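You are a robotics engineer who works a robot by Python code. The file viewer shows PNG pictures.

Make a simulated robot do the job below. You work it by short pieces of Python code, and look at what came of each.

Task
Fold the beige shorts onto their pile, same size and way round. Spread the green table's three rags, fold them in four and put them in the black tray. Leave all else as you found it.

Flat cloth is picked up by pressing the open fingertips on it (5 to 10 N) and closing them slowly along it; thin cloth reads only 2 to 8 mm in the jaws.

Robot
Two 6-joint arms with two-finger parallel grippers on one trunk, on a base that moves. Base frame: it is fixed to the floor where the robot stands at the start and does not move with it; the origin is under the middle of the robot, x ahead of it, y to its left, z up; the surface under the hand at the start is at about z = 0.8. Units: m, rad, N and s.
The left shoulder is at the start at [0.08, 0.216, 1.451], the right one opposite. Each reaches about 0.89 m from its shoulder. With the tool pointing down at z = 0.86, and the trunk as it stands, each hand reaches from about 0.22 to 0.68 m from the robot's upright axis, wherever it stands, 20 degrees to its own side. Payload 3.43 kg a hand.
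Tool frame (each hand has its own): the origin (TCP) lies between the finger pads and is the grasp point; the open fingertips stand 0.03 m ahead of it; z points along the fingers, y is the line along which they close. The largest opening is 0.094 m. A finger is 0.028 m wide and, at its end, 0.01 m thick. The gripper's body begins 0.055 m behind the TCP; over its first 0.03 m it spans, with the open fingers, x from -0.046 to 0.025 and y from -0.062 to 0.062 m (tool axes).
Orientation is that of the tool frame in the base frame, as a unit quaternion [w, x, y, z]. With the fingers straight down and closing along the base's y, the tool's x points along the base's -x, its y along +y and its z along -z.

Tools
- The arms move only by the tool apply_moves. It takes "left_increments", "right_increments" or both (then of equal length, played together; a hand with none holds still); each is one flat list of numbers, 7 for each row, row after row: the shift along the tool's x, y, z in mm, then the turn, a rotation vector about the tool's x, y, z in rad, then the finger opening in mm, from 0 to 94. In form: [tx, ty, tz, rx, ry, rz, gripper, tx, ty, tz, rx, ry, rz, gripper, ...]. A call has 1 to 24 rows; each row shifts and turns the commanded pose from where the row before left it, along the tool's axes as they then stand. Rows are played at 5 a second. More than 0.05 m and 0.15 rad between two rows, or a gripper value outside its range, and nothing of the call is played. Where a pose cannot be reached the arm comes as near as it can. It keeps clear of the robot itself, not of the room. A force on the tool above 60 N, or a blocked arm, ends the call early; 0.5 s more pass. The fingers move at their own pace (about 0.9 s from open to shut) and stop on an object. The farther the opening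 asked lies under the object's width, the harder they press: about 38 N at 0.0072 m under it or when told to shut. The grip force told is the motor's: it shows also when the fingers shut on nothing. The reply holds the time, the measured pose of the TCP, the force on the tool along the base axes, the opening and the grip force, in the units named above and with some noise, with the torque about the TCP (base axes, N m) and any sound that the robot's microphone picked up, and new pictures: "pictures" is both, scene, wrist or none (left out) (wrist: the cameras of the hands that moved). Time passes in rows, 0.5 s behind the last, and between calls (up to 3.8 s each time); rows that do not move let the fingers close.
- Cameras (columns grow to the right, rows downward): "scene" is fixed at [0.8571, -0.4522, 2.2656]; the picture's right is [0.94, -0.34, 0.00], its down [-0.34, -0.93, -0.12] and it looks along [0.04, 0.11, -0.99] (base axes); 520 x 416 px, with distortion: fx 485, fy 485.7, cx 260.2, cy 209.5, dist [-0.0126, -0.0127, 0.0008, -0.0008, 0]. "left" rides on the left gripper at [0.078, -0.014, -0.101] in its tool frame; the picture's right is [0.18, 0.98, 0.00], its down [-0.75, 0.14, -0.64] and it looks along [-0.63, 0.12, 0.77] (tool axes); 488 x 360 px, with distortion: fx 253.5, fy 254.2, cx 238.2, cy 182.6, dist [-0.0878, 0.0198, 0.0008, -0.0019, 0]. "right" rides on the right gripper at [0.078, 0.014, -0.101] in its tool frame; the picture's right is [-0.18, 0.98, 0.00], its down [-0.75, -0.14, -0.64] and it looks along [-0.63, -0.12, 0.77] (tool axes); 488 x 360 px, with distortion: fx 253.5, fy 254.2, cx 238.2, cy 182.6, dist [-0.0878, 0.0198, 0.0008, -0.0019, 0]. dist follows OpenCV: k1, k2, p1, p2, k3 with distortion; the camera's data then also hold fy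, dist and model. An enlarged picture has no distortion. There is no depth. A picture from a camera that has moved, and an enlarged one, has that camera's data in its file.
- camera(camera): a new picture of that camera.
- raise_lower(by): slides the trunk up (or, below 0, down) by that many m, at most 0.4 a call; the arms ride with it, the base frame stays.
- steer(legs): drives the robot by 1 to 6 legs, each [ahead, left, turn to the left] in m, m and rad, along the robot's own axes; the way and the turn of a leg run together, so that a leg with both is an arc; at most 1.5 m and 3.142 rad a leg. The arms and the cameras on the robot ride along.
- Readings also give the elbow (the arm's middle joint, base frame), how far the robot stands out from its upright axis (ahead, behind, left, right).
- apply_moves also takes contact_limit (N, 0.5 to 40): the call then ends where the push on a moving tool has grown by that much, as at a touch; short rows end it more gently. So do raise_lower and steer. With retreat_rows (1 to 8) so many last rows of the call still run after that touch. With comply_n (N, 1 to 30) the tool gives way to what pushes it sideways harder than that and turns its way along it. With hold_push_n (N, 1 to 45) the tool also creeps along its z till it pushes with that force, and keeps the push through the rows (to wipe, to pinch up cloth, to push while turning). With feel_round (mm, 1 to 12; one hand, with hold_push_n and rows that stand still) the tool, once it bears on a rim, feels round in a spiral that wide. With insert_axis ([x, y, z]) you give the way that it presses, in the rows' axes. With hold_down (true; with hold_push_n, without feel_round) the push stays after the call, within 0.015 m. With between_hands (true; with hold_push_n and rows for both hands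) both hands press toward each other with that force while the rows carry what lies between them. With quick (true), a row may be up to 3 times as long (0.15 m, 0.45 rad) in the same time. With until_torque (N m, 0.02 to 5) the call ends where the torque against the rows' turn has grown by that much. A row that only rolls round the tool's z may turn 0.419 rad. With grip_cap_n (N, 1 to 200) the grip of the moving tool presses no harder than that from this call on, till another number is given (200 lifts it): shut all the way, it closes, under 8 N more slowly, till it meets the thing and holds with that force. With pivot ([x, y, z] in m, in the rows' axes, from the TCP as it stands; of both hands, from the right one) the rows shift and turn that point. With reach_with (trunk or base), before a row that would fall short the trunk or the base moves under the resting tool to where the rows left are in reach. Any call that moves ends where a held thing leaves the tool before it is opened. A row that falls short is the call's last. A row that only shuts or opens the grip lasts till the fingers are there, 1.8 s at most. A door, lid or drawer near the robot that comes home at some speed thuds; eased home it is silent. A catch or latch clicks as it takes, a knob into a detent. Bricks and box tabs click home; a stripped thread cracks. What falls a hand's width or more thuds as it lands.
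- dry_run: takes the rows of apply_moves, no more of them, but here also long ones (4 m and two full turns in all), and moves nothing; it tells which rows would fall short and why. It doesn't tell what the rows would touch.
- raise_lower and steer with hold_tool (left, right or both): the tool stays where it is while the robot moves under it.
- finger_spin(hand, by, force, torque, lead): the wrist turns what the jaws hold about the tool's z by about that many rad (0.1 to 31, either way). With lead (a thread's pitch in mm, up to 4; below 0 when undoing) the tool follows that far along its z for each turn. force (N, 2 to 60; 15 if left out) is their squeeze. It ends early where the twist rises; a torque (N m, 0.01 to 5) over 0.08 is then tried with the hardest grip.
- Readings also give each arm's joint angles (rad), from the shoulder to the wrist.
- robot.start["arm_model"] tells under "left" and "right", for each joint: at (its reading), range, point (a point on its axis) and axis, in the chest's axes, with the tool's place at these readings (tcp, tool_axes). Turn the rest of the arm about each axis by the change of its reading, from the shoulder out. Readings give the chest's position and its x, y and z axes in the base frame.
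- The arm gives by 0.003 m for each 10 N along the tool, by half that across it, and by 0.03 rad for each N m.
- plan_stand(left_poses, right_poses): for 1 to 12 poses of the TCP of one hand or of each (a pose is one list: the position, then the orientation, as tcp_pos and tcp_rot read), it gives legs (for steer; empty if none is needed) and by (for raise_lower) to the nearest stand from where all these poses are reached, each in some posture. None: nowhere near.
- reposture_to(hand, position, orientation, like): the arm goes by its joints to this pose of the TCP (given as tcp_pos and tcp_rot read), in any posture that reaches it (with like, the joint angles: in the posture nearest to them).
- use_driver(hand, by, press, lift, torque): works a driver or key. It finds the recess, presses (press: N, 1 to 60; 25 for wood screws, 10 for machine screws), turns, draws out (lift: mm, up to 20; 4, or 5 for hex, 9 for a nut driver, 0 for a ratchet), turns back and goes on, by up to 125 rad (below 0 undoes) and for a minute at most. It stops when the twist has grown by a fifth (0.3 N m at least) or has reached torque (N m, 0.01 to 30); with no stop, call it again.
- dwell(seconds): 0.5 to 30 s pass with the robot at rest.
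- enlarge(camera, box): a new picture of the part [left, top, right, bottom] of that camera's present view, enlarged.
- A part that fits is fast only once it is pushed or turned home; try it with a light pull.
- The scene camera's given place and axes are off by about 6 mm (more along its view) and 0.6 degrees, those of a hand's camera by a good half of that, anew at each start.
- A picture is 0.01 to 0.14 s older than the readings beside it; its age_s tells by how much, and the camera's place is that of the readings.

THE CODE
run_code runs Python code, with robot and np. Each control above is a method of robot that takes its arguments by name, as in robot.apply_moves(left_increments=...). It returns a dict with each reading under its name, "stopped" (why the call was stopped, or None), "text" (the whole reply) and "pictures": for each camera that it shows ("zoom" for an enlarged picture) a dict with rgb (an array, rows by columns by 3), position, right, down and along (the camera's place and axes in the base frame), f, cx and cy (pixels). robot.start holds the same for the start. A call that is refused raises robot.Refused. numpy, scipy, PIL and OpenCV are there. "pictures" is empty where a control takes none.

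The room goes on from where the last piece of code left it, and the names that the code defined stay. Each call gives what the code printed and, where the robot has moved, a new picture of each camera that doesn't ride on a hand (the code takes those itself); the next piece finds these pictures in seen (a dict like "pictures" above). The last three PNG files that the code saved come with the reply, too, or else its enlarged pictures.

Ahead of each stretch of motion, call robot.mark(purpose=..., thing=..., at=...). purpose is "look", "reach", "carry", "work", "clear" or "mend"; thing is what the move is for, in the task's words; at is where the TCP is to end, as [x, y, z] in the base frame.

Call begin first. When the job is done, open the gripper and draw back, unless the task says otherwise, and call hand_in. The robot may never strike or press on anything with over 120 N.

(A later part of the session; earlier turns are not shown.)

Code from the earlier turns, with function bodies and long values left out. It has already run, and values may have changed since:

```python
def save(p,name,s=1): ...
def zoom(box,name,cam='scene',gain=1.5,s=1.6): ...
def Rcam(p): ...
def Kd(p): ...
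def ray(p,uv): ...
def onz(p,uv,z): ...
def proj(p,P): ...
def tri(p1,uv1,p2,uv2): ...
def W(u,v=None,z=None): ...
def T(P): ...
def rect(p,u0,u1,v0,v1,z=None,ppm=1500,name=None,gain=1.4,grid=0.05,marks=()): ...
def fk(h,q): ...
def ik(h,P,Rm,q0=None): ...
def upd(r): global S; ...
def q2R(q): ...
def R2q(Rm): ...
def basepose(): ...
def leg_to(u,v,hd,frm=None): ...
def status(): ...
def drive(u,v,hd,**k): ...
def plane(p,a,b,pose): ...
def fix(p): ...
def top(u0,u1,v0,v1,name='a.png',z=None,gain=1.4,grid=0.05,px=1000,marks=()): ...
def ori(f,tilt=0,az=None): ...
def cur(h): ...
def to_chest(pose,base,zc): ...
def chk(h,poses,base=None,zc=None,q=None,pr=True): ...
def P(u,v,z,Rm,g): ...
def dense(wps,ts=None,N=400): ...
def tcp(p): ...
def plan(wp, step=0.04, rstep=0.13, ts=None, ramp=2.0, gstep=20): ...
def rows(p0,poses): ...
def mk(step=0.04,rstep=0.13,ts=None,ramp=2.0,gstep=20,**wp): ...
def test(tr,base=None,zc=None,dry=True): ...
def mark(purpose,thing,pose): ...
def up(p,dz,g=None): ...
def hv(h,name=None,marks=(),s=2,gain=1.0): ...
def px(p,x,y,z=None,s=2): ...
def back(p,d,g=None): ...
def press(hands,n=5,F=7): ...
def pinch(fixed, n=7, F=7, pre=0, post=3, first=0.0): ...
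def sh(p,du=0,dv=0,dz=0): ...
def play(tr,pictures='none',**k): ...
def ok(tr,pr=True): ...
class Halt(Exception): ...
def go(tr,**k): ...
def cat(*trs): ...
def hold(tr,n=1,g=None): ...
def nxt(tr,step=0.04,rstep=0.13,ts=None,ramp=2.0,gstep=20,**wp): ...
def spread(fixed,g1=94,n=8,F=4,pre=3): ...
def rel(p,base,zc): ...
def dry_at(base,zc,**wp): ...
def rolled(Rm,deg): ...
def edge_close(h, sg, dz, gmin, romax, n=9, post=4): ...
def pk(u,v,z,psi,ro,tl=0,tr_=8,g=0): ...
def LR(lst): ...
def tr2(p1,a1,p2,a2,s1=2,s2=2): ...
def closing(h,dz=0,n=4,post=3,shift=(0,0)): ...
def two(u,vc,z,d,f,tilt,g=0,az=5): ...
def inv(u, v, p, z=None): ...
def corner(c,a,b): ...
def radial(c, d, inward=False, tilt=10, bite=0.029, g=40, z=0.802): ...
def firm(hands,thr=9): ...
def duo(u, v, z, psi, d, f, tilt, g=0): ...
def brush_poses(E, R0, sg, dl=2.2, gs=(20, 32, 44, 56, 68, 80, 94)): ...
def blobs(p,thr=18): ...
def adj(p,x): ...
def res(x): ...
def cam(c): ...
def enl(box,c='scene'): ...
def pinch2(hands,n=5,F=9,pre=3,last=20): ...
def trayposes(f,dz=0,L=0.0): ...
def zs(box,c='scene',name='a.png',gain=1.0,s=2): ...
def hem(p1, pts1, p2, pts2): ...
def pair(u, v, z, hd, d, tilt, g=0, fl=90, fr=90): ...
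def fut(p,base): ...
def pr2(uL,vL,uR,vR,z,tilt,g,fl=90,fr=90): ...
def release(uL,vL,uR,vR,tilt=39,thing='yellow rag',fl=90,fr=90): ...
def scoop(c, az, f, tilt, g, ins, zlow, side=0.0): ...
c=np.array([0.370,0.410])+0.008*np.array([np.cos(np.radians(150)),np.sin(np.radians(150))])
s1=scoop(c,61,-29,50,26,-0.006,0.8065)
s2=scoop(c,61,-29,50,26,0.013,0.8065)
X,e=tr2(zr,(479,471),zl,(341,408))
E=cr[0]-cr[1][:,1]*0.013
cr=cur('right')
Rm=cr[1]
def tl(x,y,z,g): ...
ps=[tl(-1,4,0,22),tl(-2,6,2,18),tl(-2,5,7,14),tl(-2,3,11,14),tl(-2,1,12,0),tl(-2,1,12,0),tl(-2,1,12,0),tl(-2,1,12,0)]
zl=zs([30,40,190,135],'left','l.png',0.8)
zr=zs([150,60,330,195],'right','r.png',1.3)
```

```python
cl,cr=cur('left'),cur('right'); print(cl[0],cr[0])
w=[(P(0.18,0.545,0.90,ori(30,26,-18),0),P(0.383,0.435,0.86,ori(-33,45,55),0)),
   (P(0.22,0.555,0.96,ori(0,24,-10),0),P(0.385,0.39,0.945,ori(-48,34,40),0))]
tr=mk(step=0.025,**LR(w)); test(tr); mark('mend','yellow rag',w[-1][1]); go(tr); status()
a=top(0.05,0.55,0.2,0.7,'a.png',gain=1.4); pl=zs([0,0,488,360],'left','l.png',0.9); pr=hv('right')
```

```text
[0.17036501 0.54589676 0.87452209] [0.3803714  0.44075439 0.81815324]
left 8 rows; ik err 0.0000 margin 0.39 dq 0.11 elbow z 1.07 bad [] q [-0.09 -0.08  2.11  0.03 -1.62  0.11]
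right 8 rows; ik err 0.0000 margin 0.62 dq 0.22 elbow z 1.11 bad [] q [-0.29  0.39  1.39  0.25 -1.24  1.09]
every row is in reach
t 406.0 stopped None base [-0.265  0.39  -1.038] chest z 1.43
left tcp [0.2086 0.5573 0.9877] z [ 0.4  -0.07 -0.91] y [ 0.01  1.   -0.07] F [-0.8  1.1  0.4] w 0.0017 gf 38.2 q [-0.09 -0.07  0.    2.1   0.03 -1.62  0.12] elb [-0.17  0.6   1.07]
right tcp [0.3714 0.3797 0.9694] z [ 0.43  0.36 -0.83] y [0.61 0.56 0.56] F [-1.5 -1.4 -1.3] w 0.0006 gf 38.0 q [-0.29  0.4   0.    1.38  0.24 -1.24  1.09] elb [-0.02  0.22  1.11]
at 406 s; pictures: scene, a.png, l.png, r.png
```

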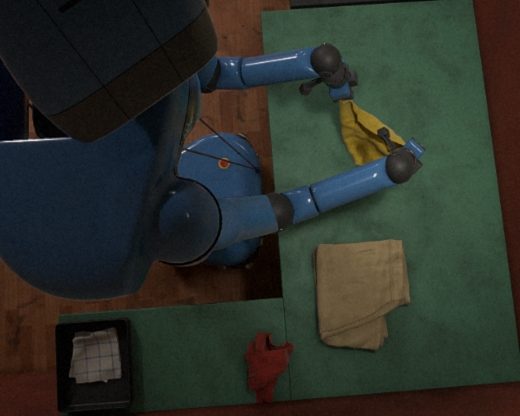

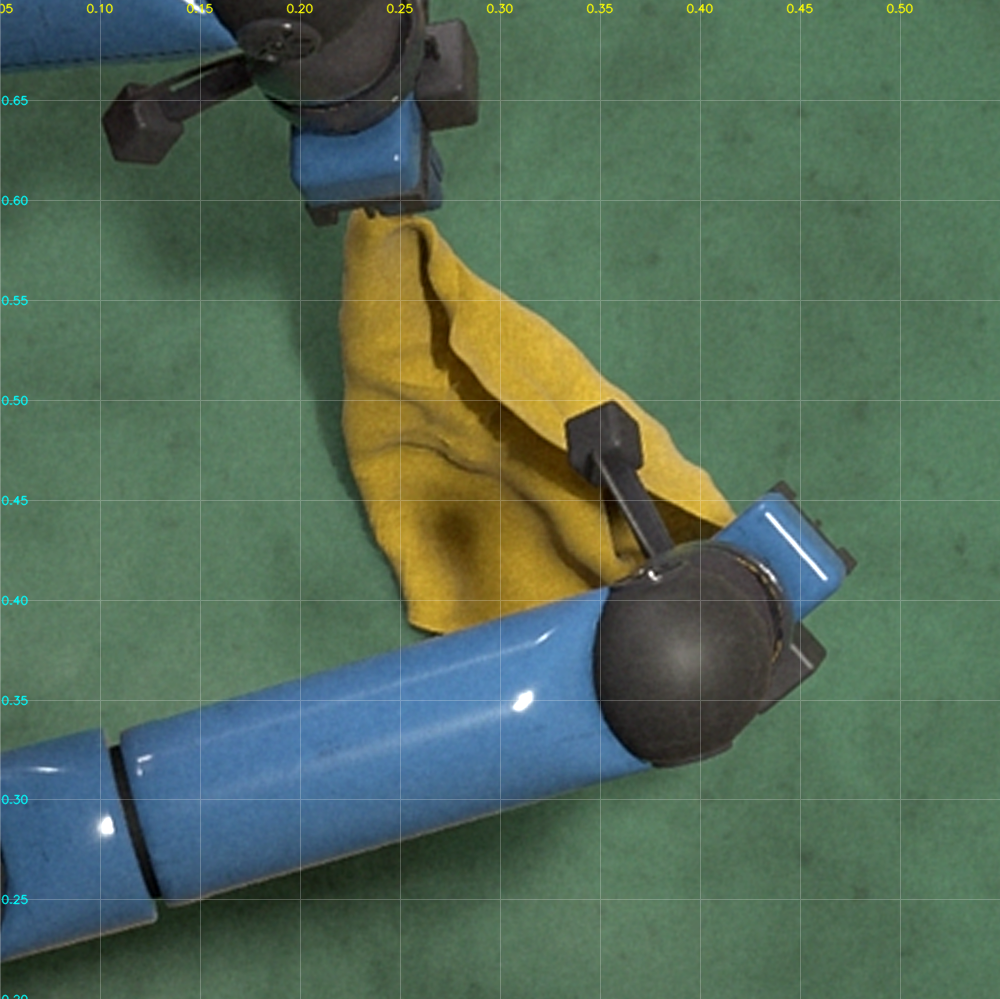

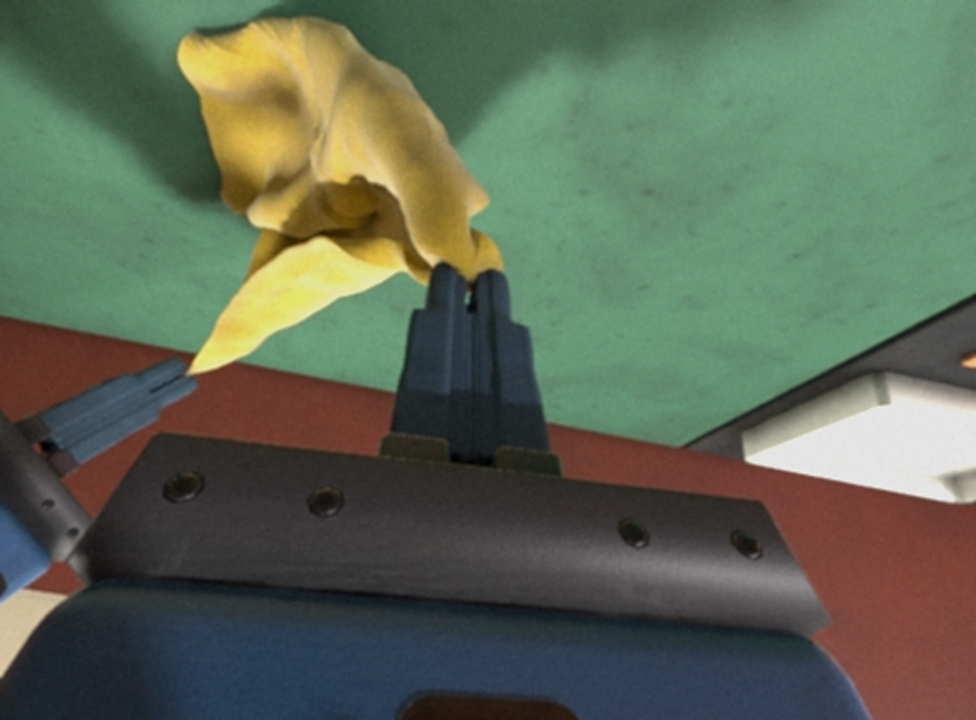

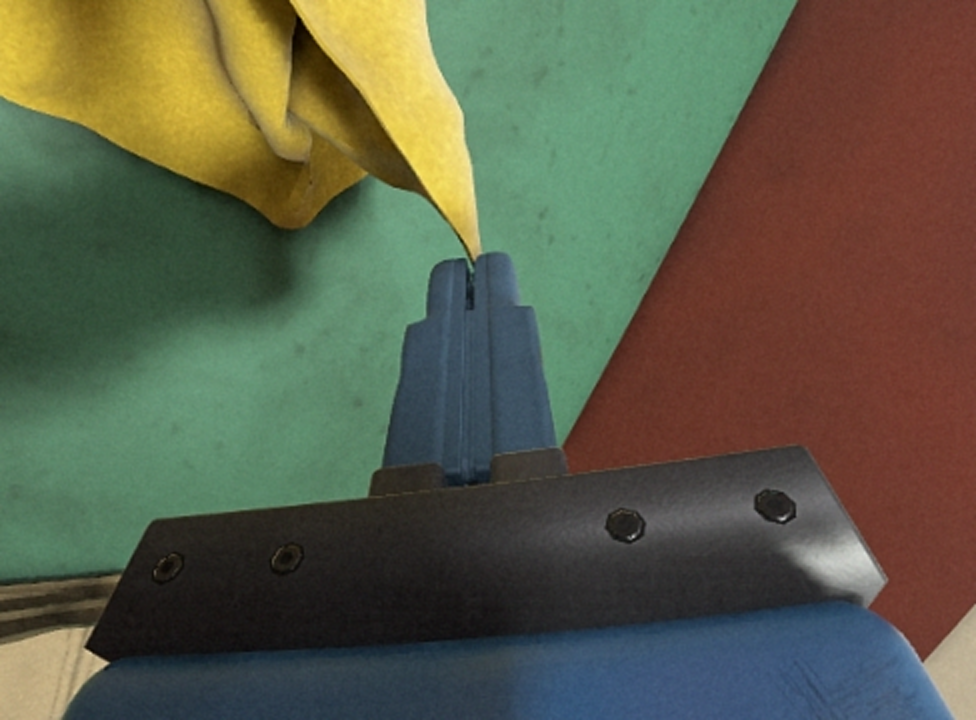

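```python
vc=0.415
w=[(P(0.31,0.555,1.05,ori(-32,27,-4),0),P(0.395,0.33,1.04,ori(-70,30,18),0)),pair(0.41,vc,1.115,0,0.25,31,0,-60,-90)]
tr=mk(step=0.028,**LR(w)); test(tr); mark('mend','yellow rag',w[-1][1]); go(tr); status()
a=top(0.15,0.65,0.17,0.67,'a.png',z=1.0,gain=1.3); pl=zs([0,0,488,360],'left','l.png',0.9); pr=hv('right')
```

```text
left 11 rows; ik err 0.0000 margin 0.20 dq 0.12 elbow z 1.07 bad [] q [-0.12  0.52  1.77 -0.07 -1.76 -0.94]
right 11 rows; ik err 0.0000 margin 0.28 dq 0.08 elbow z 1.11 bad [] q [-0.26  0.56  1.7  -0.12 -1.73  1.76]
every row is in reach
t 409.0 stopped None base [-0.265  0.39  -1.038] chest z 1.43
left tcp [0.3951 0.5397 1.14  ] z [ 0.51  0.   -0.86] y [0.74 0.5  0.45] F [-1.   0.5 -0.5] w 0.0017 gf 37.7 q [-0.12  0.53  0.    1.76 -0.07 -1.75 -0.94] elb [0.03 0.58 1.14]
right tcp [0.3942 0.2899 1.1408] z [ 0.51  0.   -0.86] y [0.86 0.   0.51] F [-0.5  0.6  0.4] w 0.0006 gf 38.0 q [-0.25  0.56  0.    1.69 -0.12 -1.73  1.75] elb [0.03 0.23 1.14]
at 411 s; pictures: scene, a.png, l.png, r.png
```

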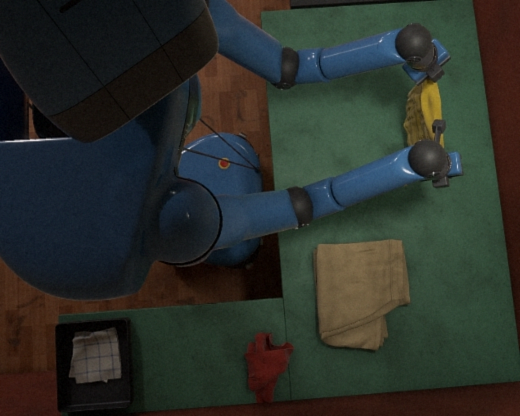

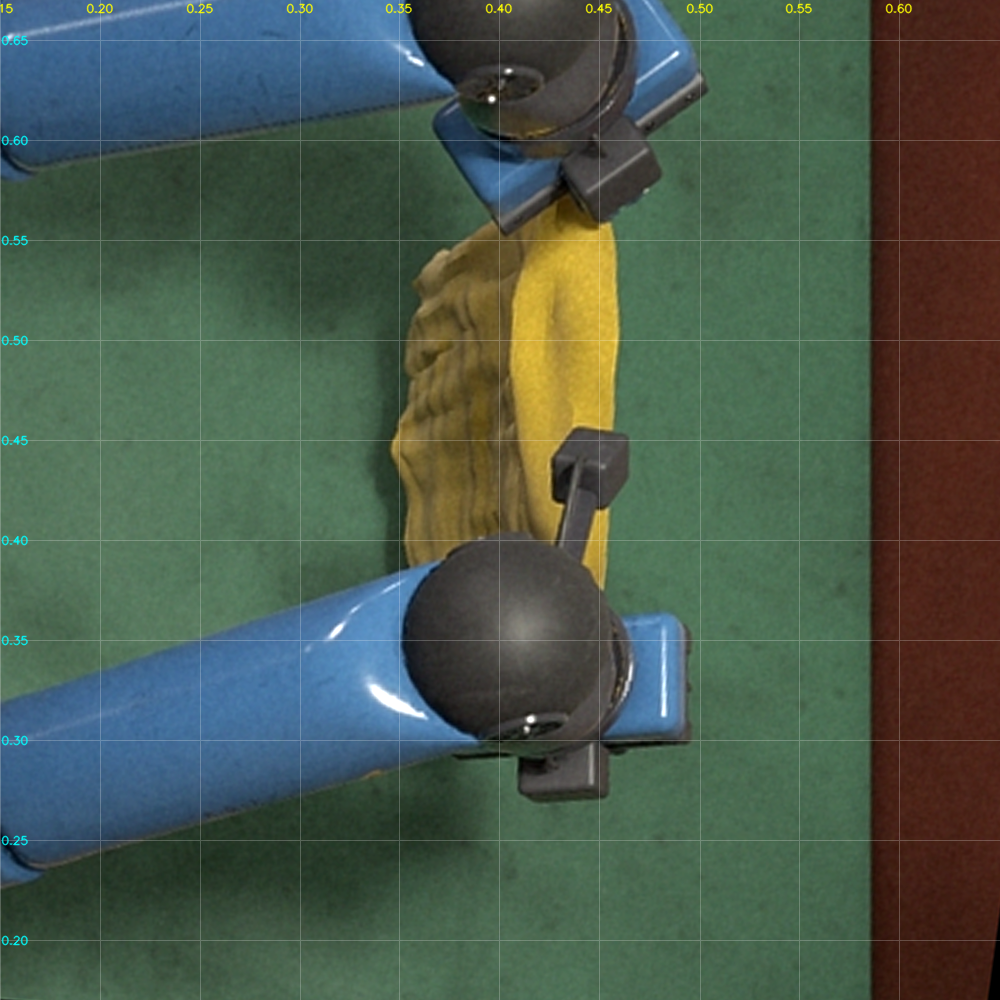

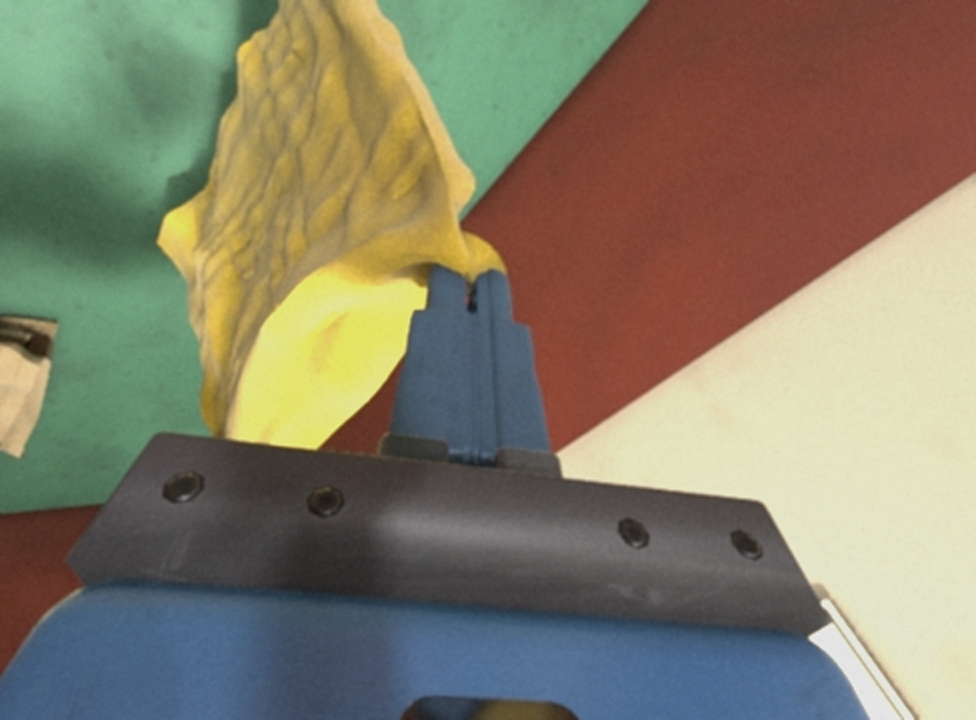

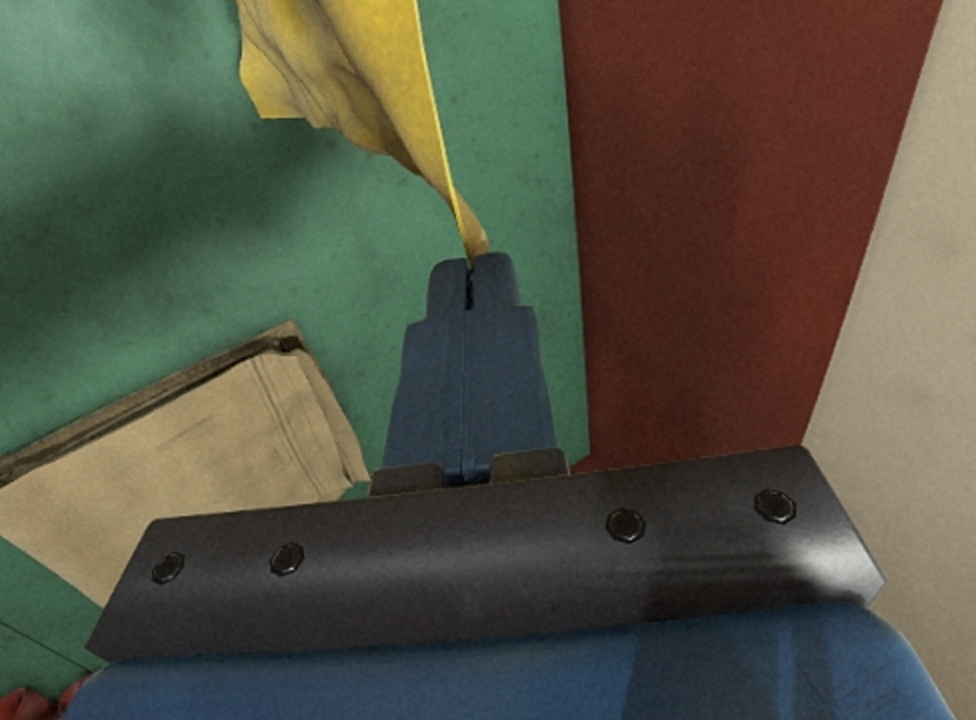

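```python
w=[pair(0.425,vc,1.095,0,0.272,30,0,-65,-90)]
tr=mk(step=0.008,ramp=1.5,**LR(w)); mark('mend','yellow rag',w[-1][1]); go(tr); status()
a=top(0.15,0.65,0.17,0.67,'a.png',z=1.0,gain=1.3); pl=zs([0,0,488,360],'left','l.png',0.9); pr=hv('right')
```

```text
t 412.3 stopped None base [-0.265  0.39  -1.038] chest z 1.43
left tcp [0.4102 0.5486 1.1201] z [ 0.5  -0.01 -0.87] y [0.79 0.42 0.45] F [-1.4 -5.  -0.2] w 0.0017 gf 38.2 q [-0.09  0.54  0.    1.67 -0.05 -1.69 -1.04] elb [0.03 0.58 1.14]
right tcp [0.4105 0.2808 1.1201] z [ 0.5   0.01 -0.86] y [ 0.86 -0.    0.5 ] F [0.3 5.3 0.3] w 0.0006 gf 37.9 q [-0.22  0.58  0.    1.6  -0.1  -1.66  1.74] elb [0.03 0.22 1.15]
at 414 s; pictures: scene, a.png, l.png, r.png
```

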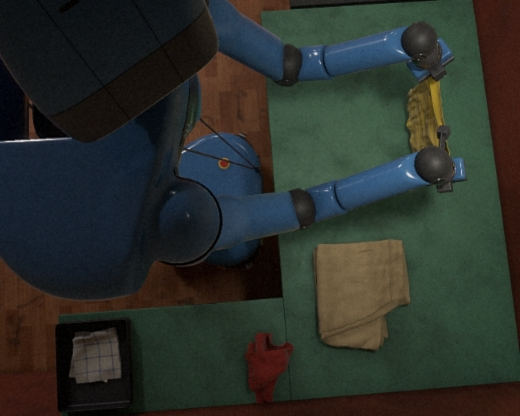

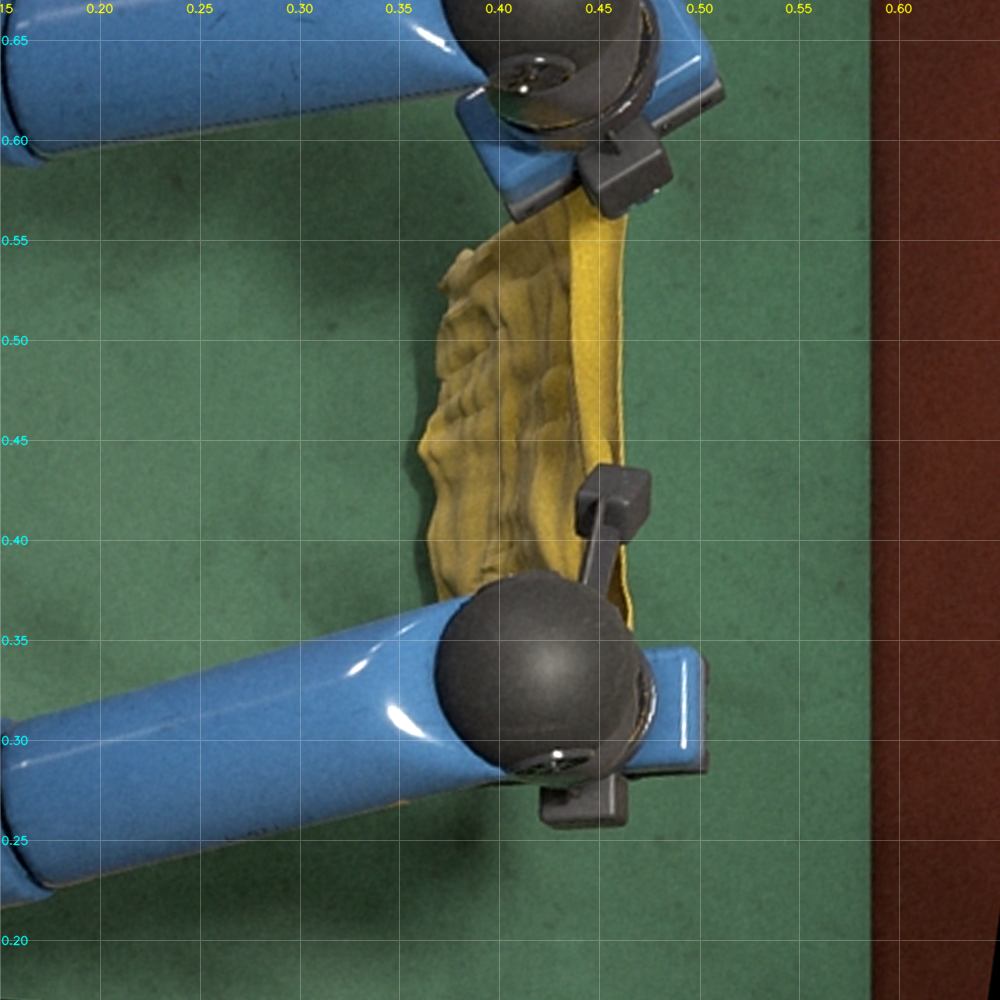

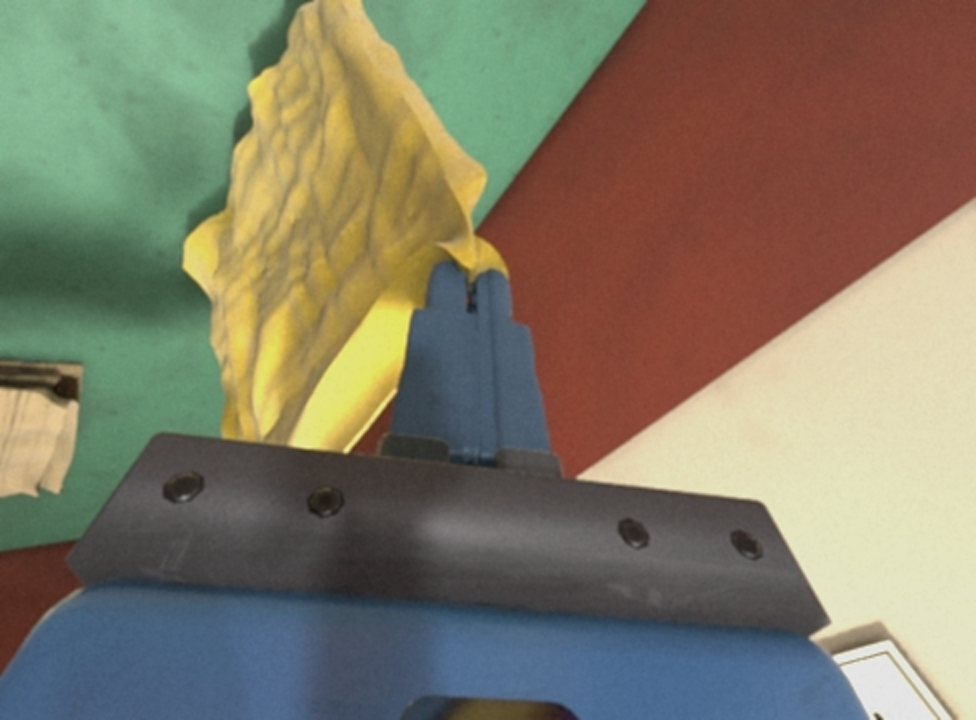

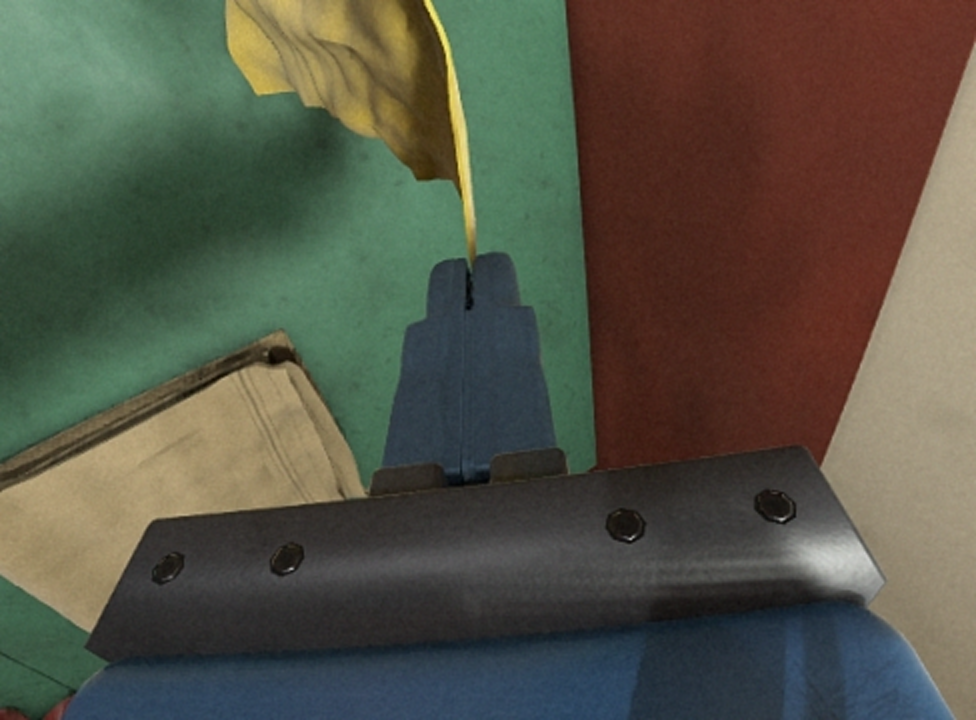

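```python
d=0.266
w=[pair(0.405,vc,1.058,0,d,30,0,-68,-90),pair(0.33,vc,0.99,0,d,31,0,-72,-90),pair(0.225,vc,0.895,0,d,34,0,-76,-90),pair(0.125,vc,0.815,0,d,38,0,-80,-90)]
tr=mk(step=0.028,**LR(w)); test(tr)
mark('work','yellow rag',w[-1][1]); go(tr); status()
a=top(0.0,0.5,0.17,0.67,'a.png',gain=1.3); pr=hv('right'); pl=zs([0,0,488,360],'left','l.png',0.9)
```

```text
left 17 rows; ik err 0.0000 margin 0.33 dq 0.08 elbow z 1.07 bad [] q [-0.32 -0.48  1.88 -0.29 -0.78 -0.92]
right 17 rows; ik err 0.0000 margin 0.36 dq 0.09 elbow z 1.07 bad [] q [-0.59 -0.4   1.83 -0.44 -0.89  2.32]
every row is in reach
t 417.7 stopped None base [-0.265  0.39  -1.038] chest z 1.43
left tcp [0.1073 0.5498 0.8395] z [ 0.62 -0.   -0.78] y [0.77 0.17 0.61] F [-0.6 -6.9  1.2] w 0.0017 gf 37.8 q [-0.31 -0.48  0.    1.87 -0.28 -0.78 -0.94] elb [-0.31  0.65  1.09]
right tcp [0.1069 0.2817 0.8399] z [ 0.62  0.01 -0.79] y [ 0.79 -0.    0.62] F [-1.7  8.   0.3] w 0.0006 gf 37.9 q [-0.57 -0.4   0.    1.83 -0.42 -0.88  2.3 ] elb [-0.28  0.12  1.08]
at 418 s; pictures: scene, a.png, r.png, l.png
```

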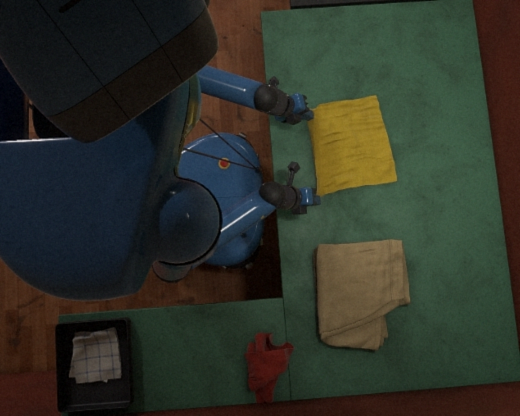

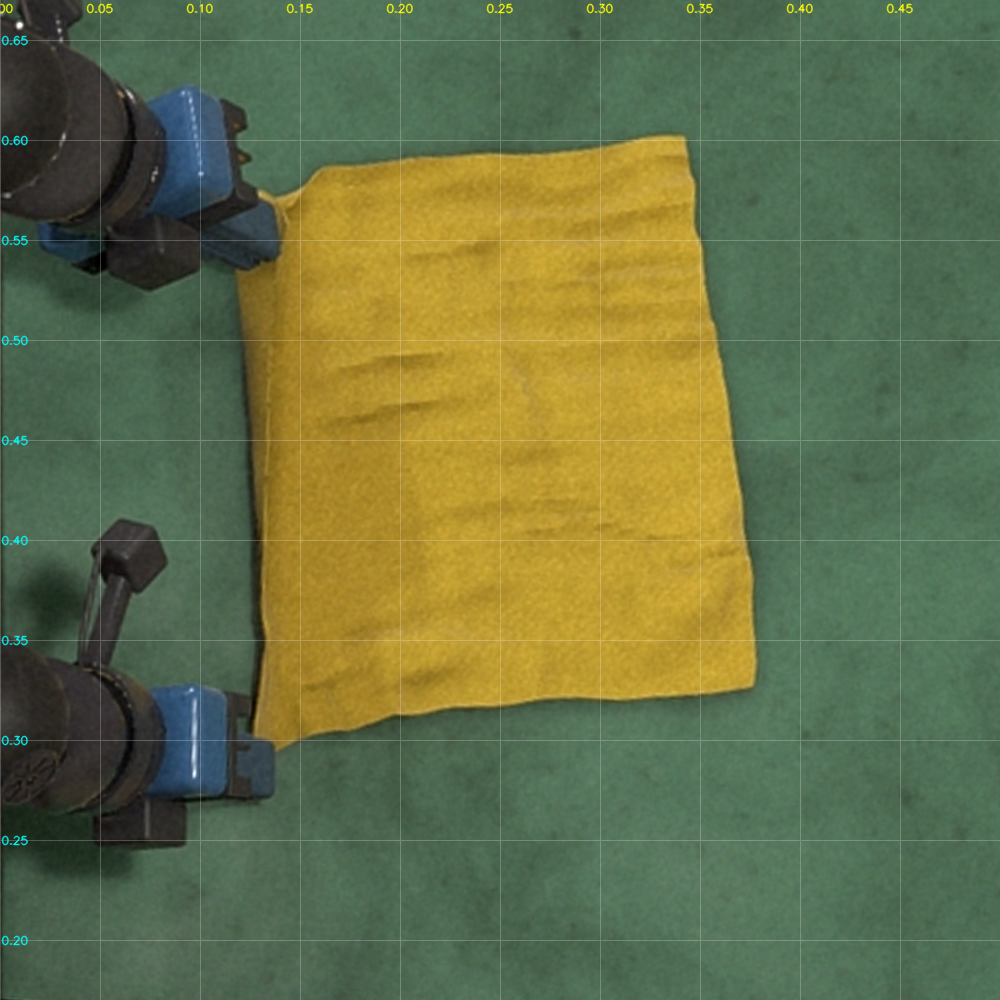

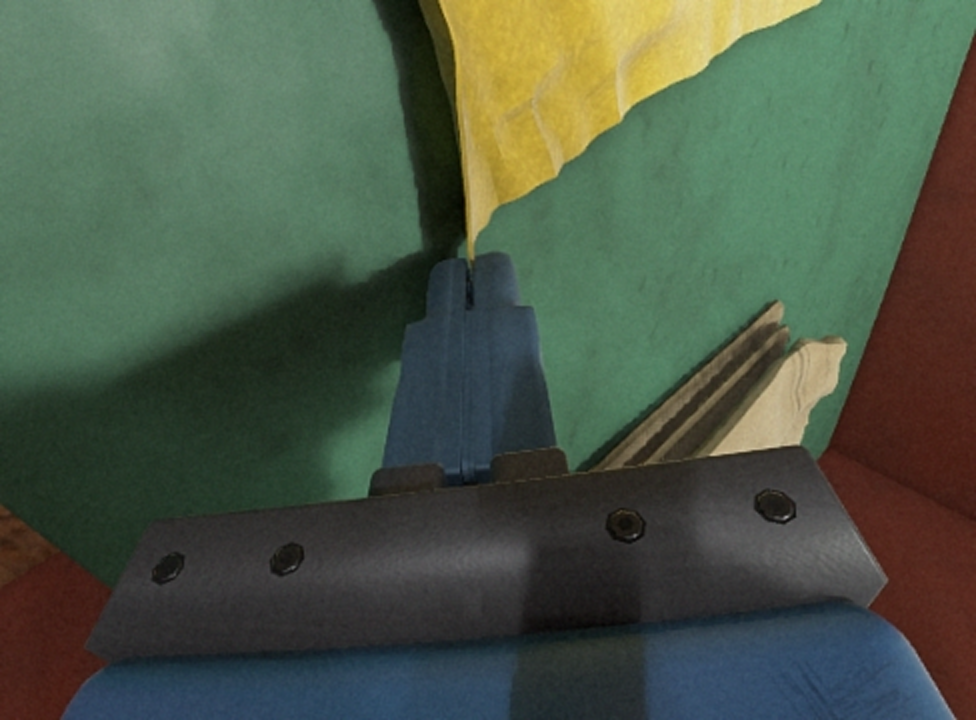

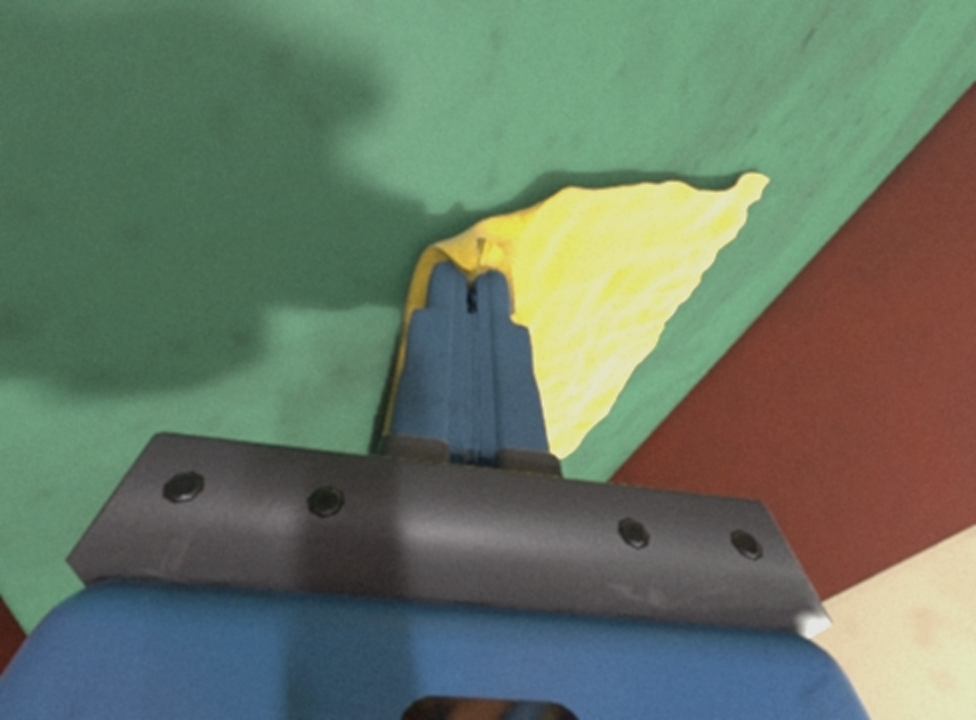

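```python
Rw=[P(0.123,0.291,0.814,ori(-90,37,0),0),P(0.121,0.292,0.8155,ori(-90,36,0),13),P(0.105,0.291,0.819,ori(-90,33,0),20),P(0.095,0.30,0.85,ori(-90,25,0),22)]
t1=mk(step=0.02,ts=[0,0.2,0.4,0.65,1],gstep=8,ramp=1.5,right=Rw); mark('clear','yellow rag',Rw[-1]); go(t1)
pin=P(0.275,0.535,0.8055,ori(-84,0),22)
t2=mk(step=0.04,right=[P(0.18,0.40,0.885,ori(-87,12,0),22),up(pin,0.04),pin]); test(t2)
mark('mend','yellow rag',pin); go(t2)
upd(robot.apply_moves(right_increments=[0,0,0,0,0,0,22]*3,hold_push_n=5,hold_down=True,pictures='none')); status()
a=top(0.0,0.5,0.17,0.67,'a.png',gain=1.3); pr=hv('right'); pl=zs([100,40,400,220],'left','l.png',0.9)
```

```text
right 11 rows; ik err 0.0165 margin 0.18 dq 0.47 elbow z 1.07 bad [9, 10] q [-0.68  0.88  0.22  0.   -1.04  2.13]
right hand would fall short: row 10, 11 (row 10: the arm is stretched; short by 0.021 m and 0.0 rad; the last pose is in reach with the trunk moved by -0.05 m; with reach_with the robot looks for a place from which the rows are in reach)
DRY 11 right hand would fall short: row 10, 11 (row 10: the arm is stretched; short by 0.021 m and 0.0 rad; the last pose is in reach with the trunk moved by -0.05 m; with reach_with the robot looks for a place from which the rows are in reach)
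Traceback (most recent call last):
  File "code149", line 5, in <module>
    mark('mend','yellow rag',pin); go(t2)
                                   ~~^^^^
  File "code19", line 12, in go
    if not ok(tr): raise Halt('not reachable')
                   ^^^^^^^^^^^^^^^^^^^^^^^^^^^
Halt: not reachable
at 420 s; pictures: scene
```

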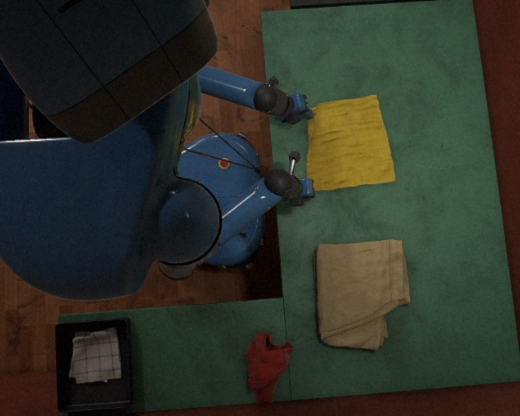

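```python
pin=P(0.255,0.515,0.811,ori(-45,22,45),14)
t2=mk(step=0.04,right=[P(0.17,0.40,0.885,ori(-70,22,25),18),up(pin,0.04),pin]); test(t2)
mark('mend','yellow rag',pin); go(t2)
upd(robot.apply_moves(right_increments=[0,0,0,0,0,0,14]*3,hold_push_n=5,hold_down=True,pictures='none')); status()
a=top(0.0,0.5,0.17,0.67,'a.png',gain=1.3); pr=hv('right'); pl=zs([100,40,400,220],'left','l.png',0.9)
```

```text
right 10 rows; ik err 0.0000 margin 0.57 dq 0.19 elbow z 1.07 bad [] q [-0.65  0.36  1.09  0.07 -1.07  1.4 ]
every row is in reach
t 423.4 stopped None base [-0.265  0.39  -1.038] chest z 1.43
left tcp [0.1066 0.5517 0.839 ] z [ 0.62  0.01 -0.79] y [0.77 0.17 0.61] F [-1.1  0.2  1.2] w 0.0017 gf 38.3 q [-0.31 -0.48  0.    1.87 -0.29 -0.78 -0.93] elb [-0.31  0.65  1.09]
right tcp [0.2483 0.5068 0.837 ] z [ 0.26  0.27 -0.93] y [0.66 0.65 0.37] F [-1.5  0.   1.8] w 0.0154 gf 0.1 q [-0.64  0.37  0.    1.07  0.07 -1.06  1.39] elb [-0.06  0.27  1.11]
at 423 s; pictures: scene, a.png, r.png, l.png
```

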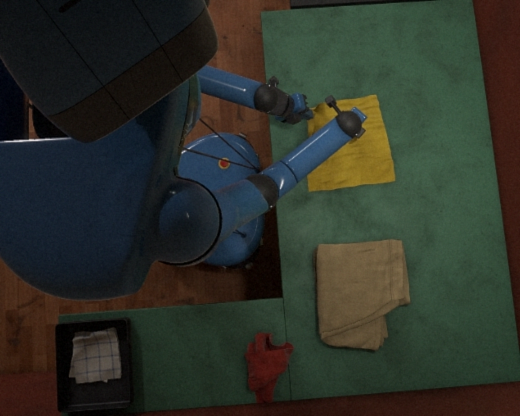

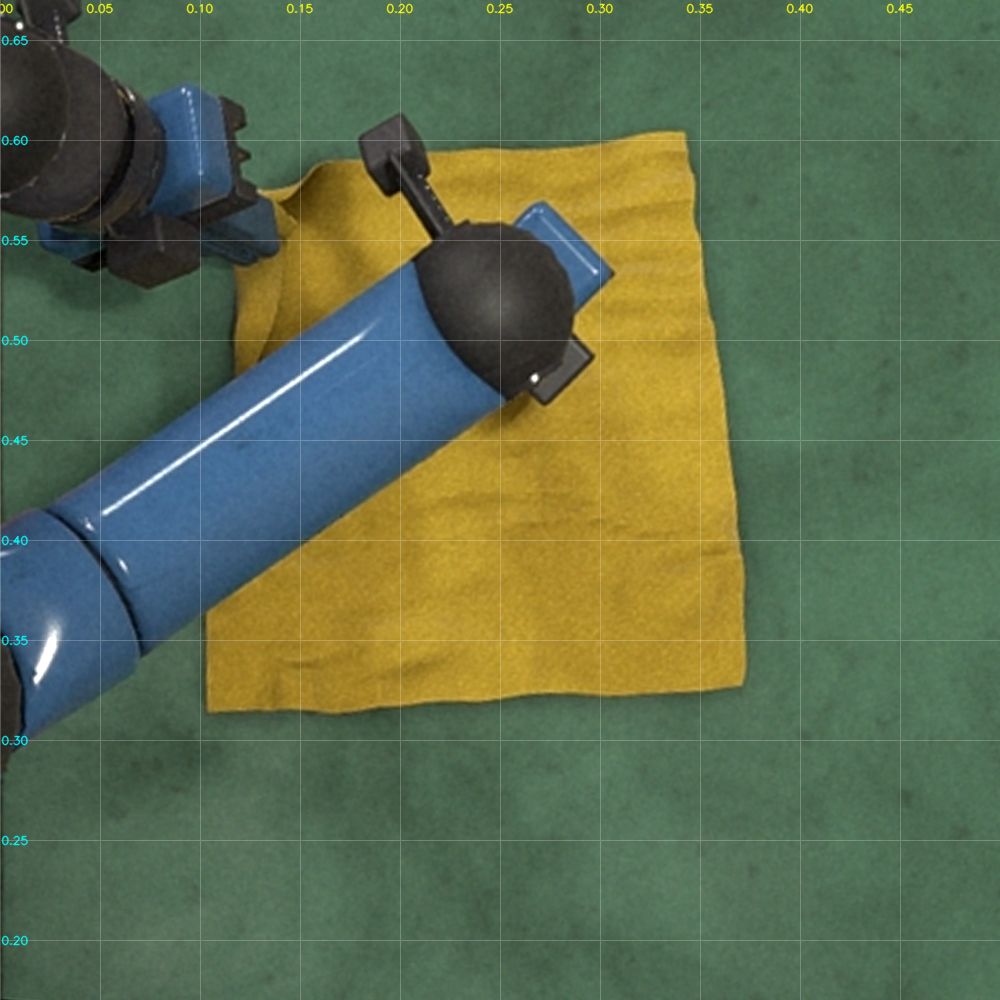

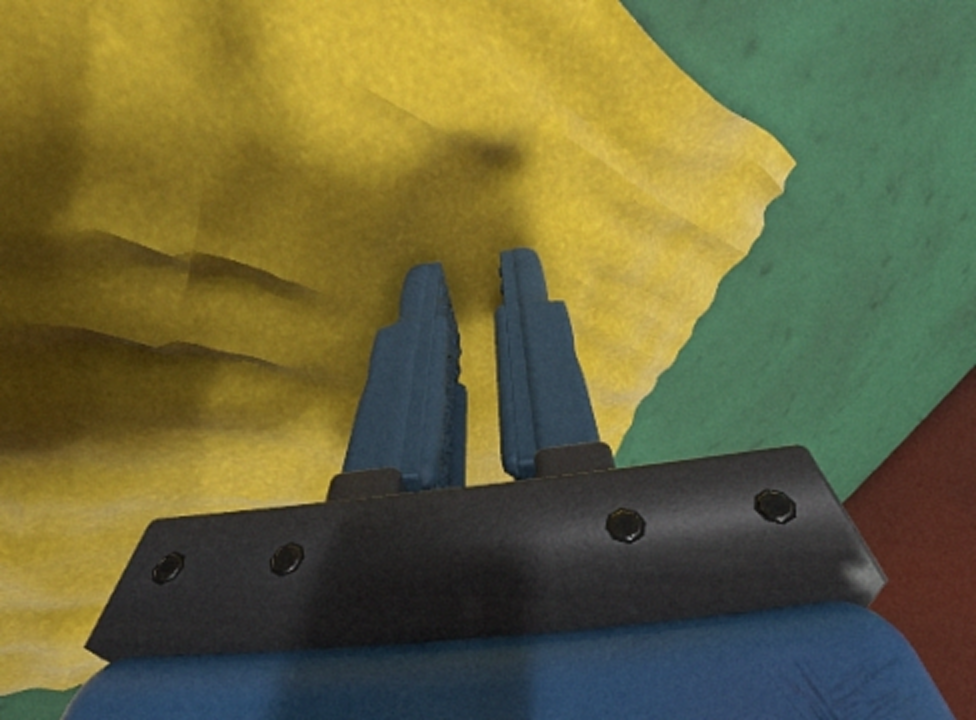

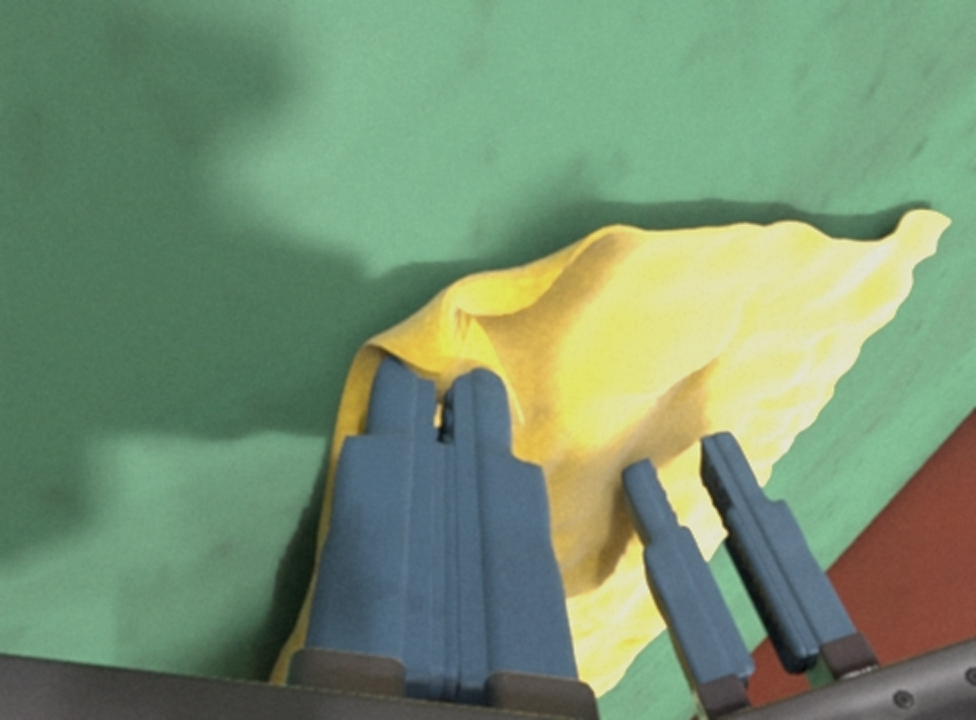

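```python
Lw=[P(0.112,0.555,0.821,ori(-78,36,0),0),P(0.089,0.562,0.816,ori(-75,34,0),0)]
tr=mk(step=0.01,ramp=1.5,left=Lw); test(tr); mark('mend','yellow rag',Lw[-1]); go(tr); status()
a=top(0.0,0.5,0.17,0.67,'a.png',gain=1.3); pl=zs([100,40,400,220],'left','l.png',0.9)
```

```text
left 5 rows; ik err 0.0000 margin 0.59 dq 0.03 elbow z 1.09 bad [] q [-0.28 -0.56  1.95 -0.22 -0.83 -0.91]
every row is in reach
  >> ['right_still pressing with: 5']
t 425.1 stopped None base [-0.265  0.39  -1.038] chest z 1.4301
left tcp [0.072  0.5614 0.8413] z [ 0.56  0.   -0.83] y [0.8  0.25 0.54] F [ 1.5 -0.6  0.9] w 0.0017 gf 38.3 q [-0.28 -0.55  0.    1.95 -0.23 -0.84 -0.91] elb [-0.34  0.65  1.1 ]
right tcp [0.249  0.5082 0.8359] z [ 0.26  0.27 -0.93] y [0.66 0.65 0.37] F [-2.9  0.1  2.9] w 0.0151 gf 0.0 q [-0.64  0.38  0.    1.05  0.07 -1.05  1.39] elb [-0.06  0.27  1.11]
at 425 s; pictures: scene, a.png, l.png
```

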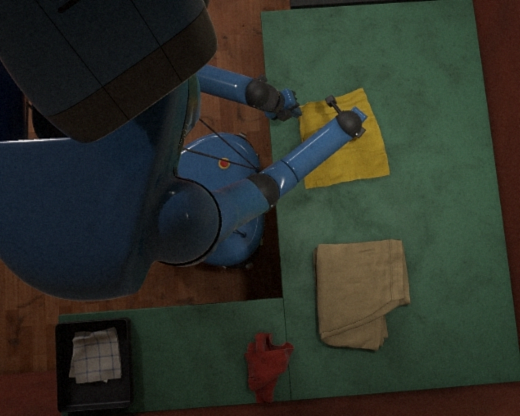

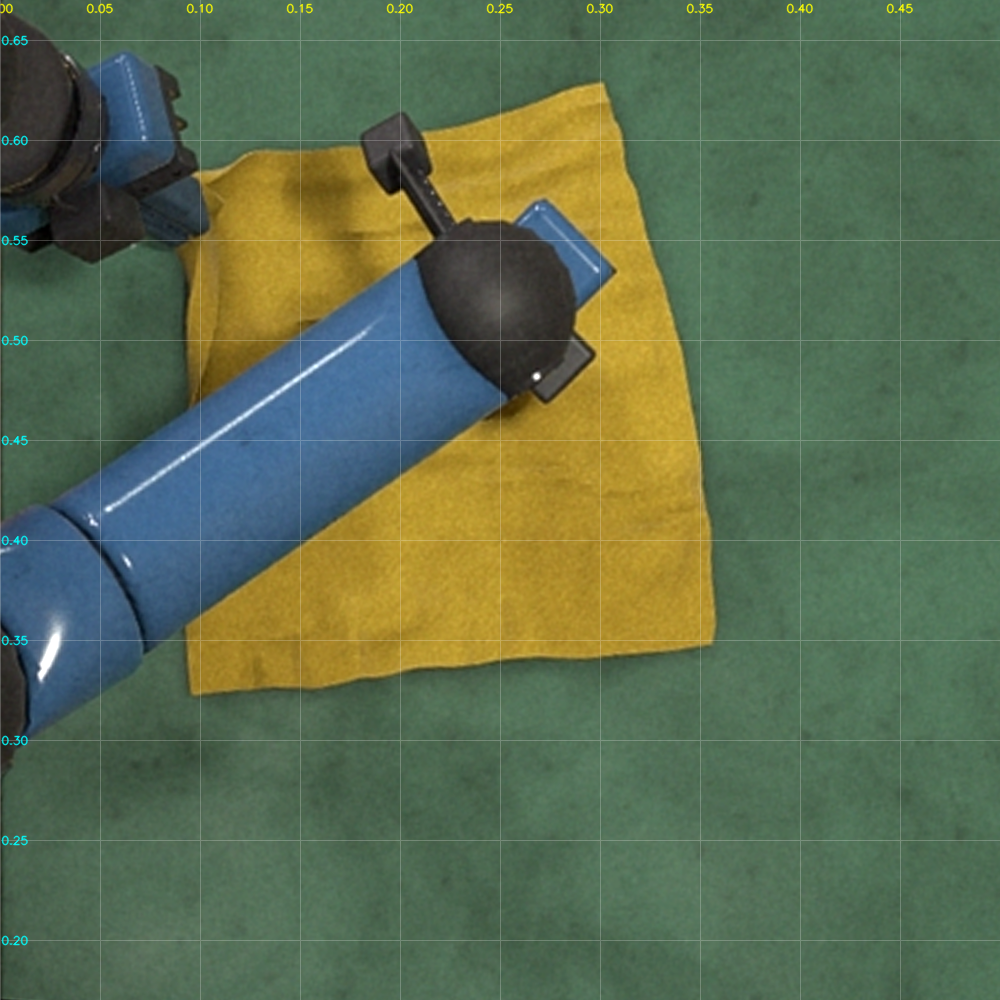

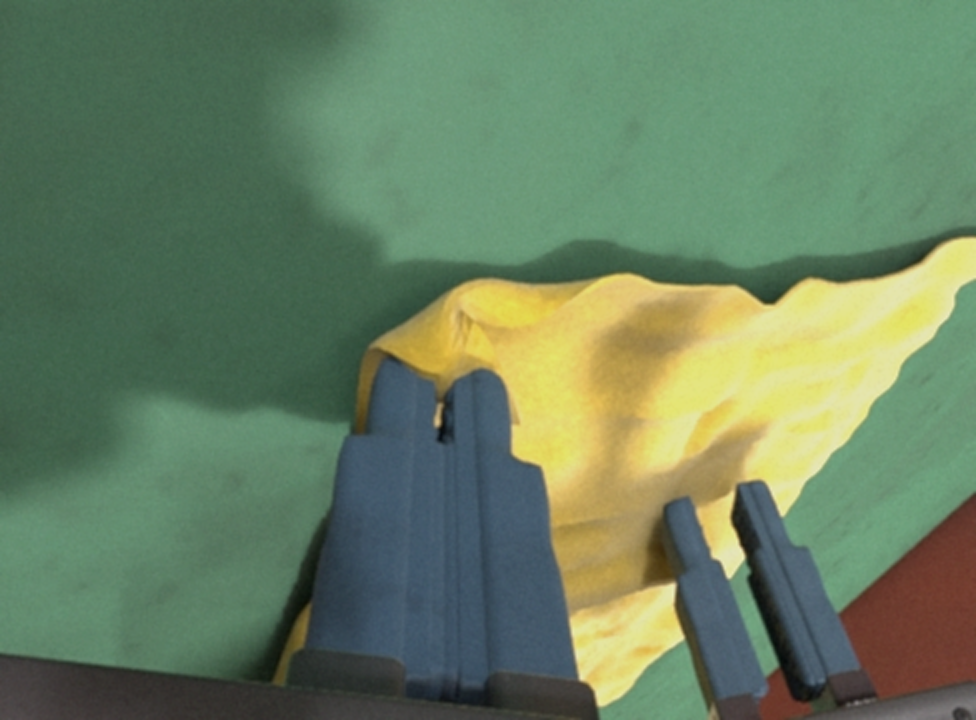

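```python
cr=cur('right')
Lw=[P(0.088,0.562,0.819,ori(-75,32,0),14),P(0.078,0.563,0.832,ori(-75,27,0),20),P(0.08,0.565,0.865,ori(-78,16,0),20),P(0.10,0.555,0.88,ori(-84,8,0),20)]
Rw=[up(cr,0.012),up(cr,0.035,18),P(0.24,0.44,0.875,ori(-62,12,45),30),P(0.228,0.36,0.875,ori(-82,0),48)]
tr=mk(step=0.03,ts=[0,0.15,0.35,0.68,1],gstep=9,left=Lw,right=Rw); test(tr); mark('clear','yellow rag',Rw[-1]); go(tr); status()
a=top(0.0,0.5,0.2,0.7,'a.png',gain=1.3); pl=zs([0,0,488,360],'left','l.png',0.9); pr=hv('right')
```

```text
left 10 rows; ik err 0.0000 margin 0.33 dq 0.18 elbow z 1.07 bad [] q [-0.18 -0.28  2.09 -0.03 -1.68 -1.27]
right 10 rows; ik err 0.0000 margin 0.27 dq 0.13 elbow z 1.09 bad [] q [-0.44  0.29  1.45  0.   -1.74  1.85]
every row is in reach
t 427.7 stopped None base [-0.265  0.39  -1.038] chest z 1.43
left tcp [0.0955 0.556  0.909 ] z [ 0.14 -0.   -0.99] y [0.98 0.11 0.14] F [-0.8  2.3 -0.5] w 0.0194 gf 0.2 q [-0.18 -0.27  0.    2.08 -0.02 -1.68 -1.27] elb [-0.24  0.62  1.07]
right tcp [0.2284 0.3595 0.9039] z [ 0. -0. -1.] y [0.99 0.14 0.  ] F [0.3 1.9 0.7] w 0.0484 gf 0.1 q [-0.43  0.29  0.    1.44  0.   -1.74  1.85] elb [-0.06  0.23  1.09]
at 428 s; pictures: scene, a.png, l.png, r.png
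```

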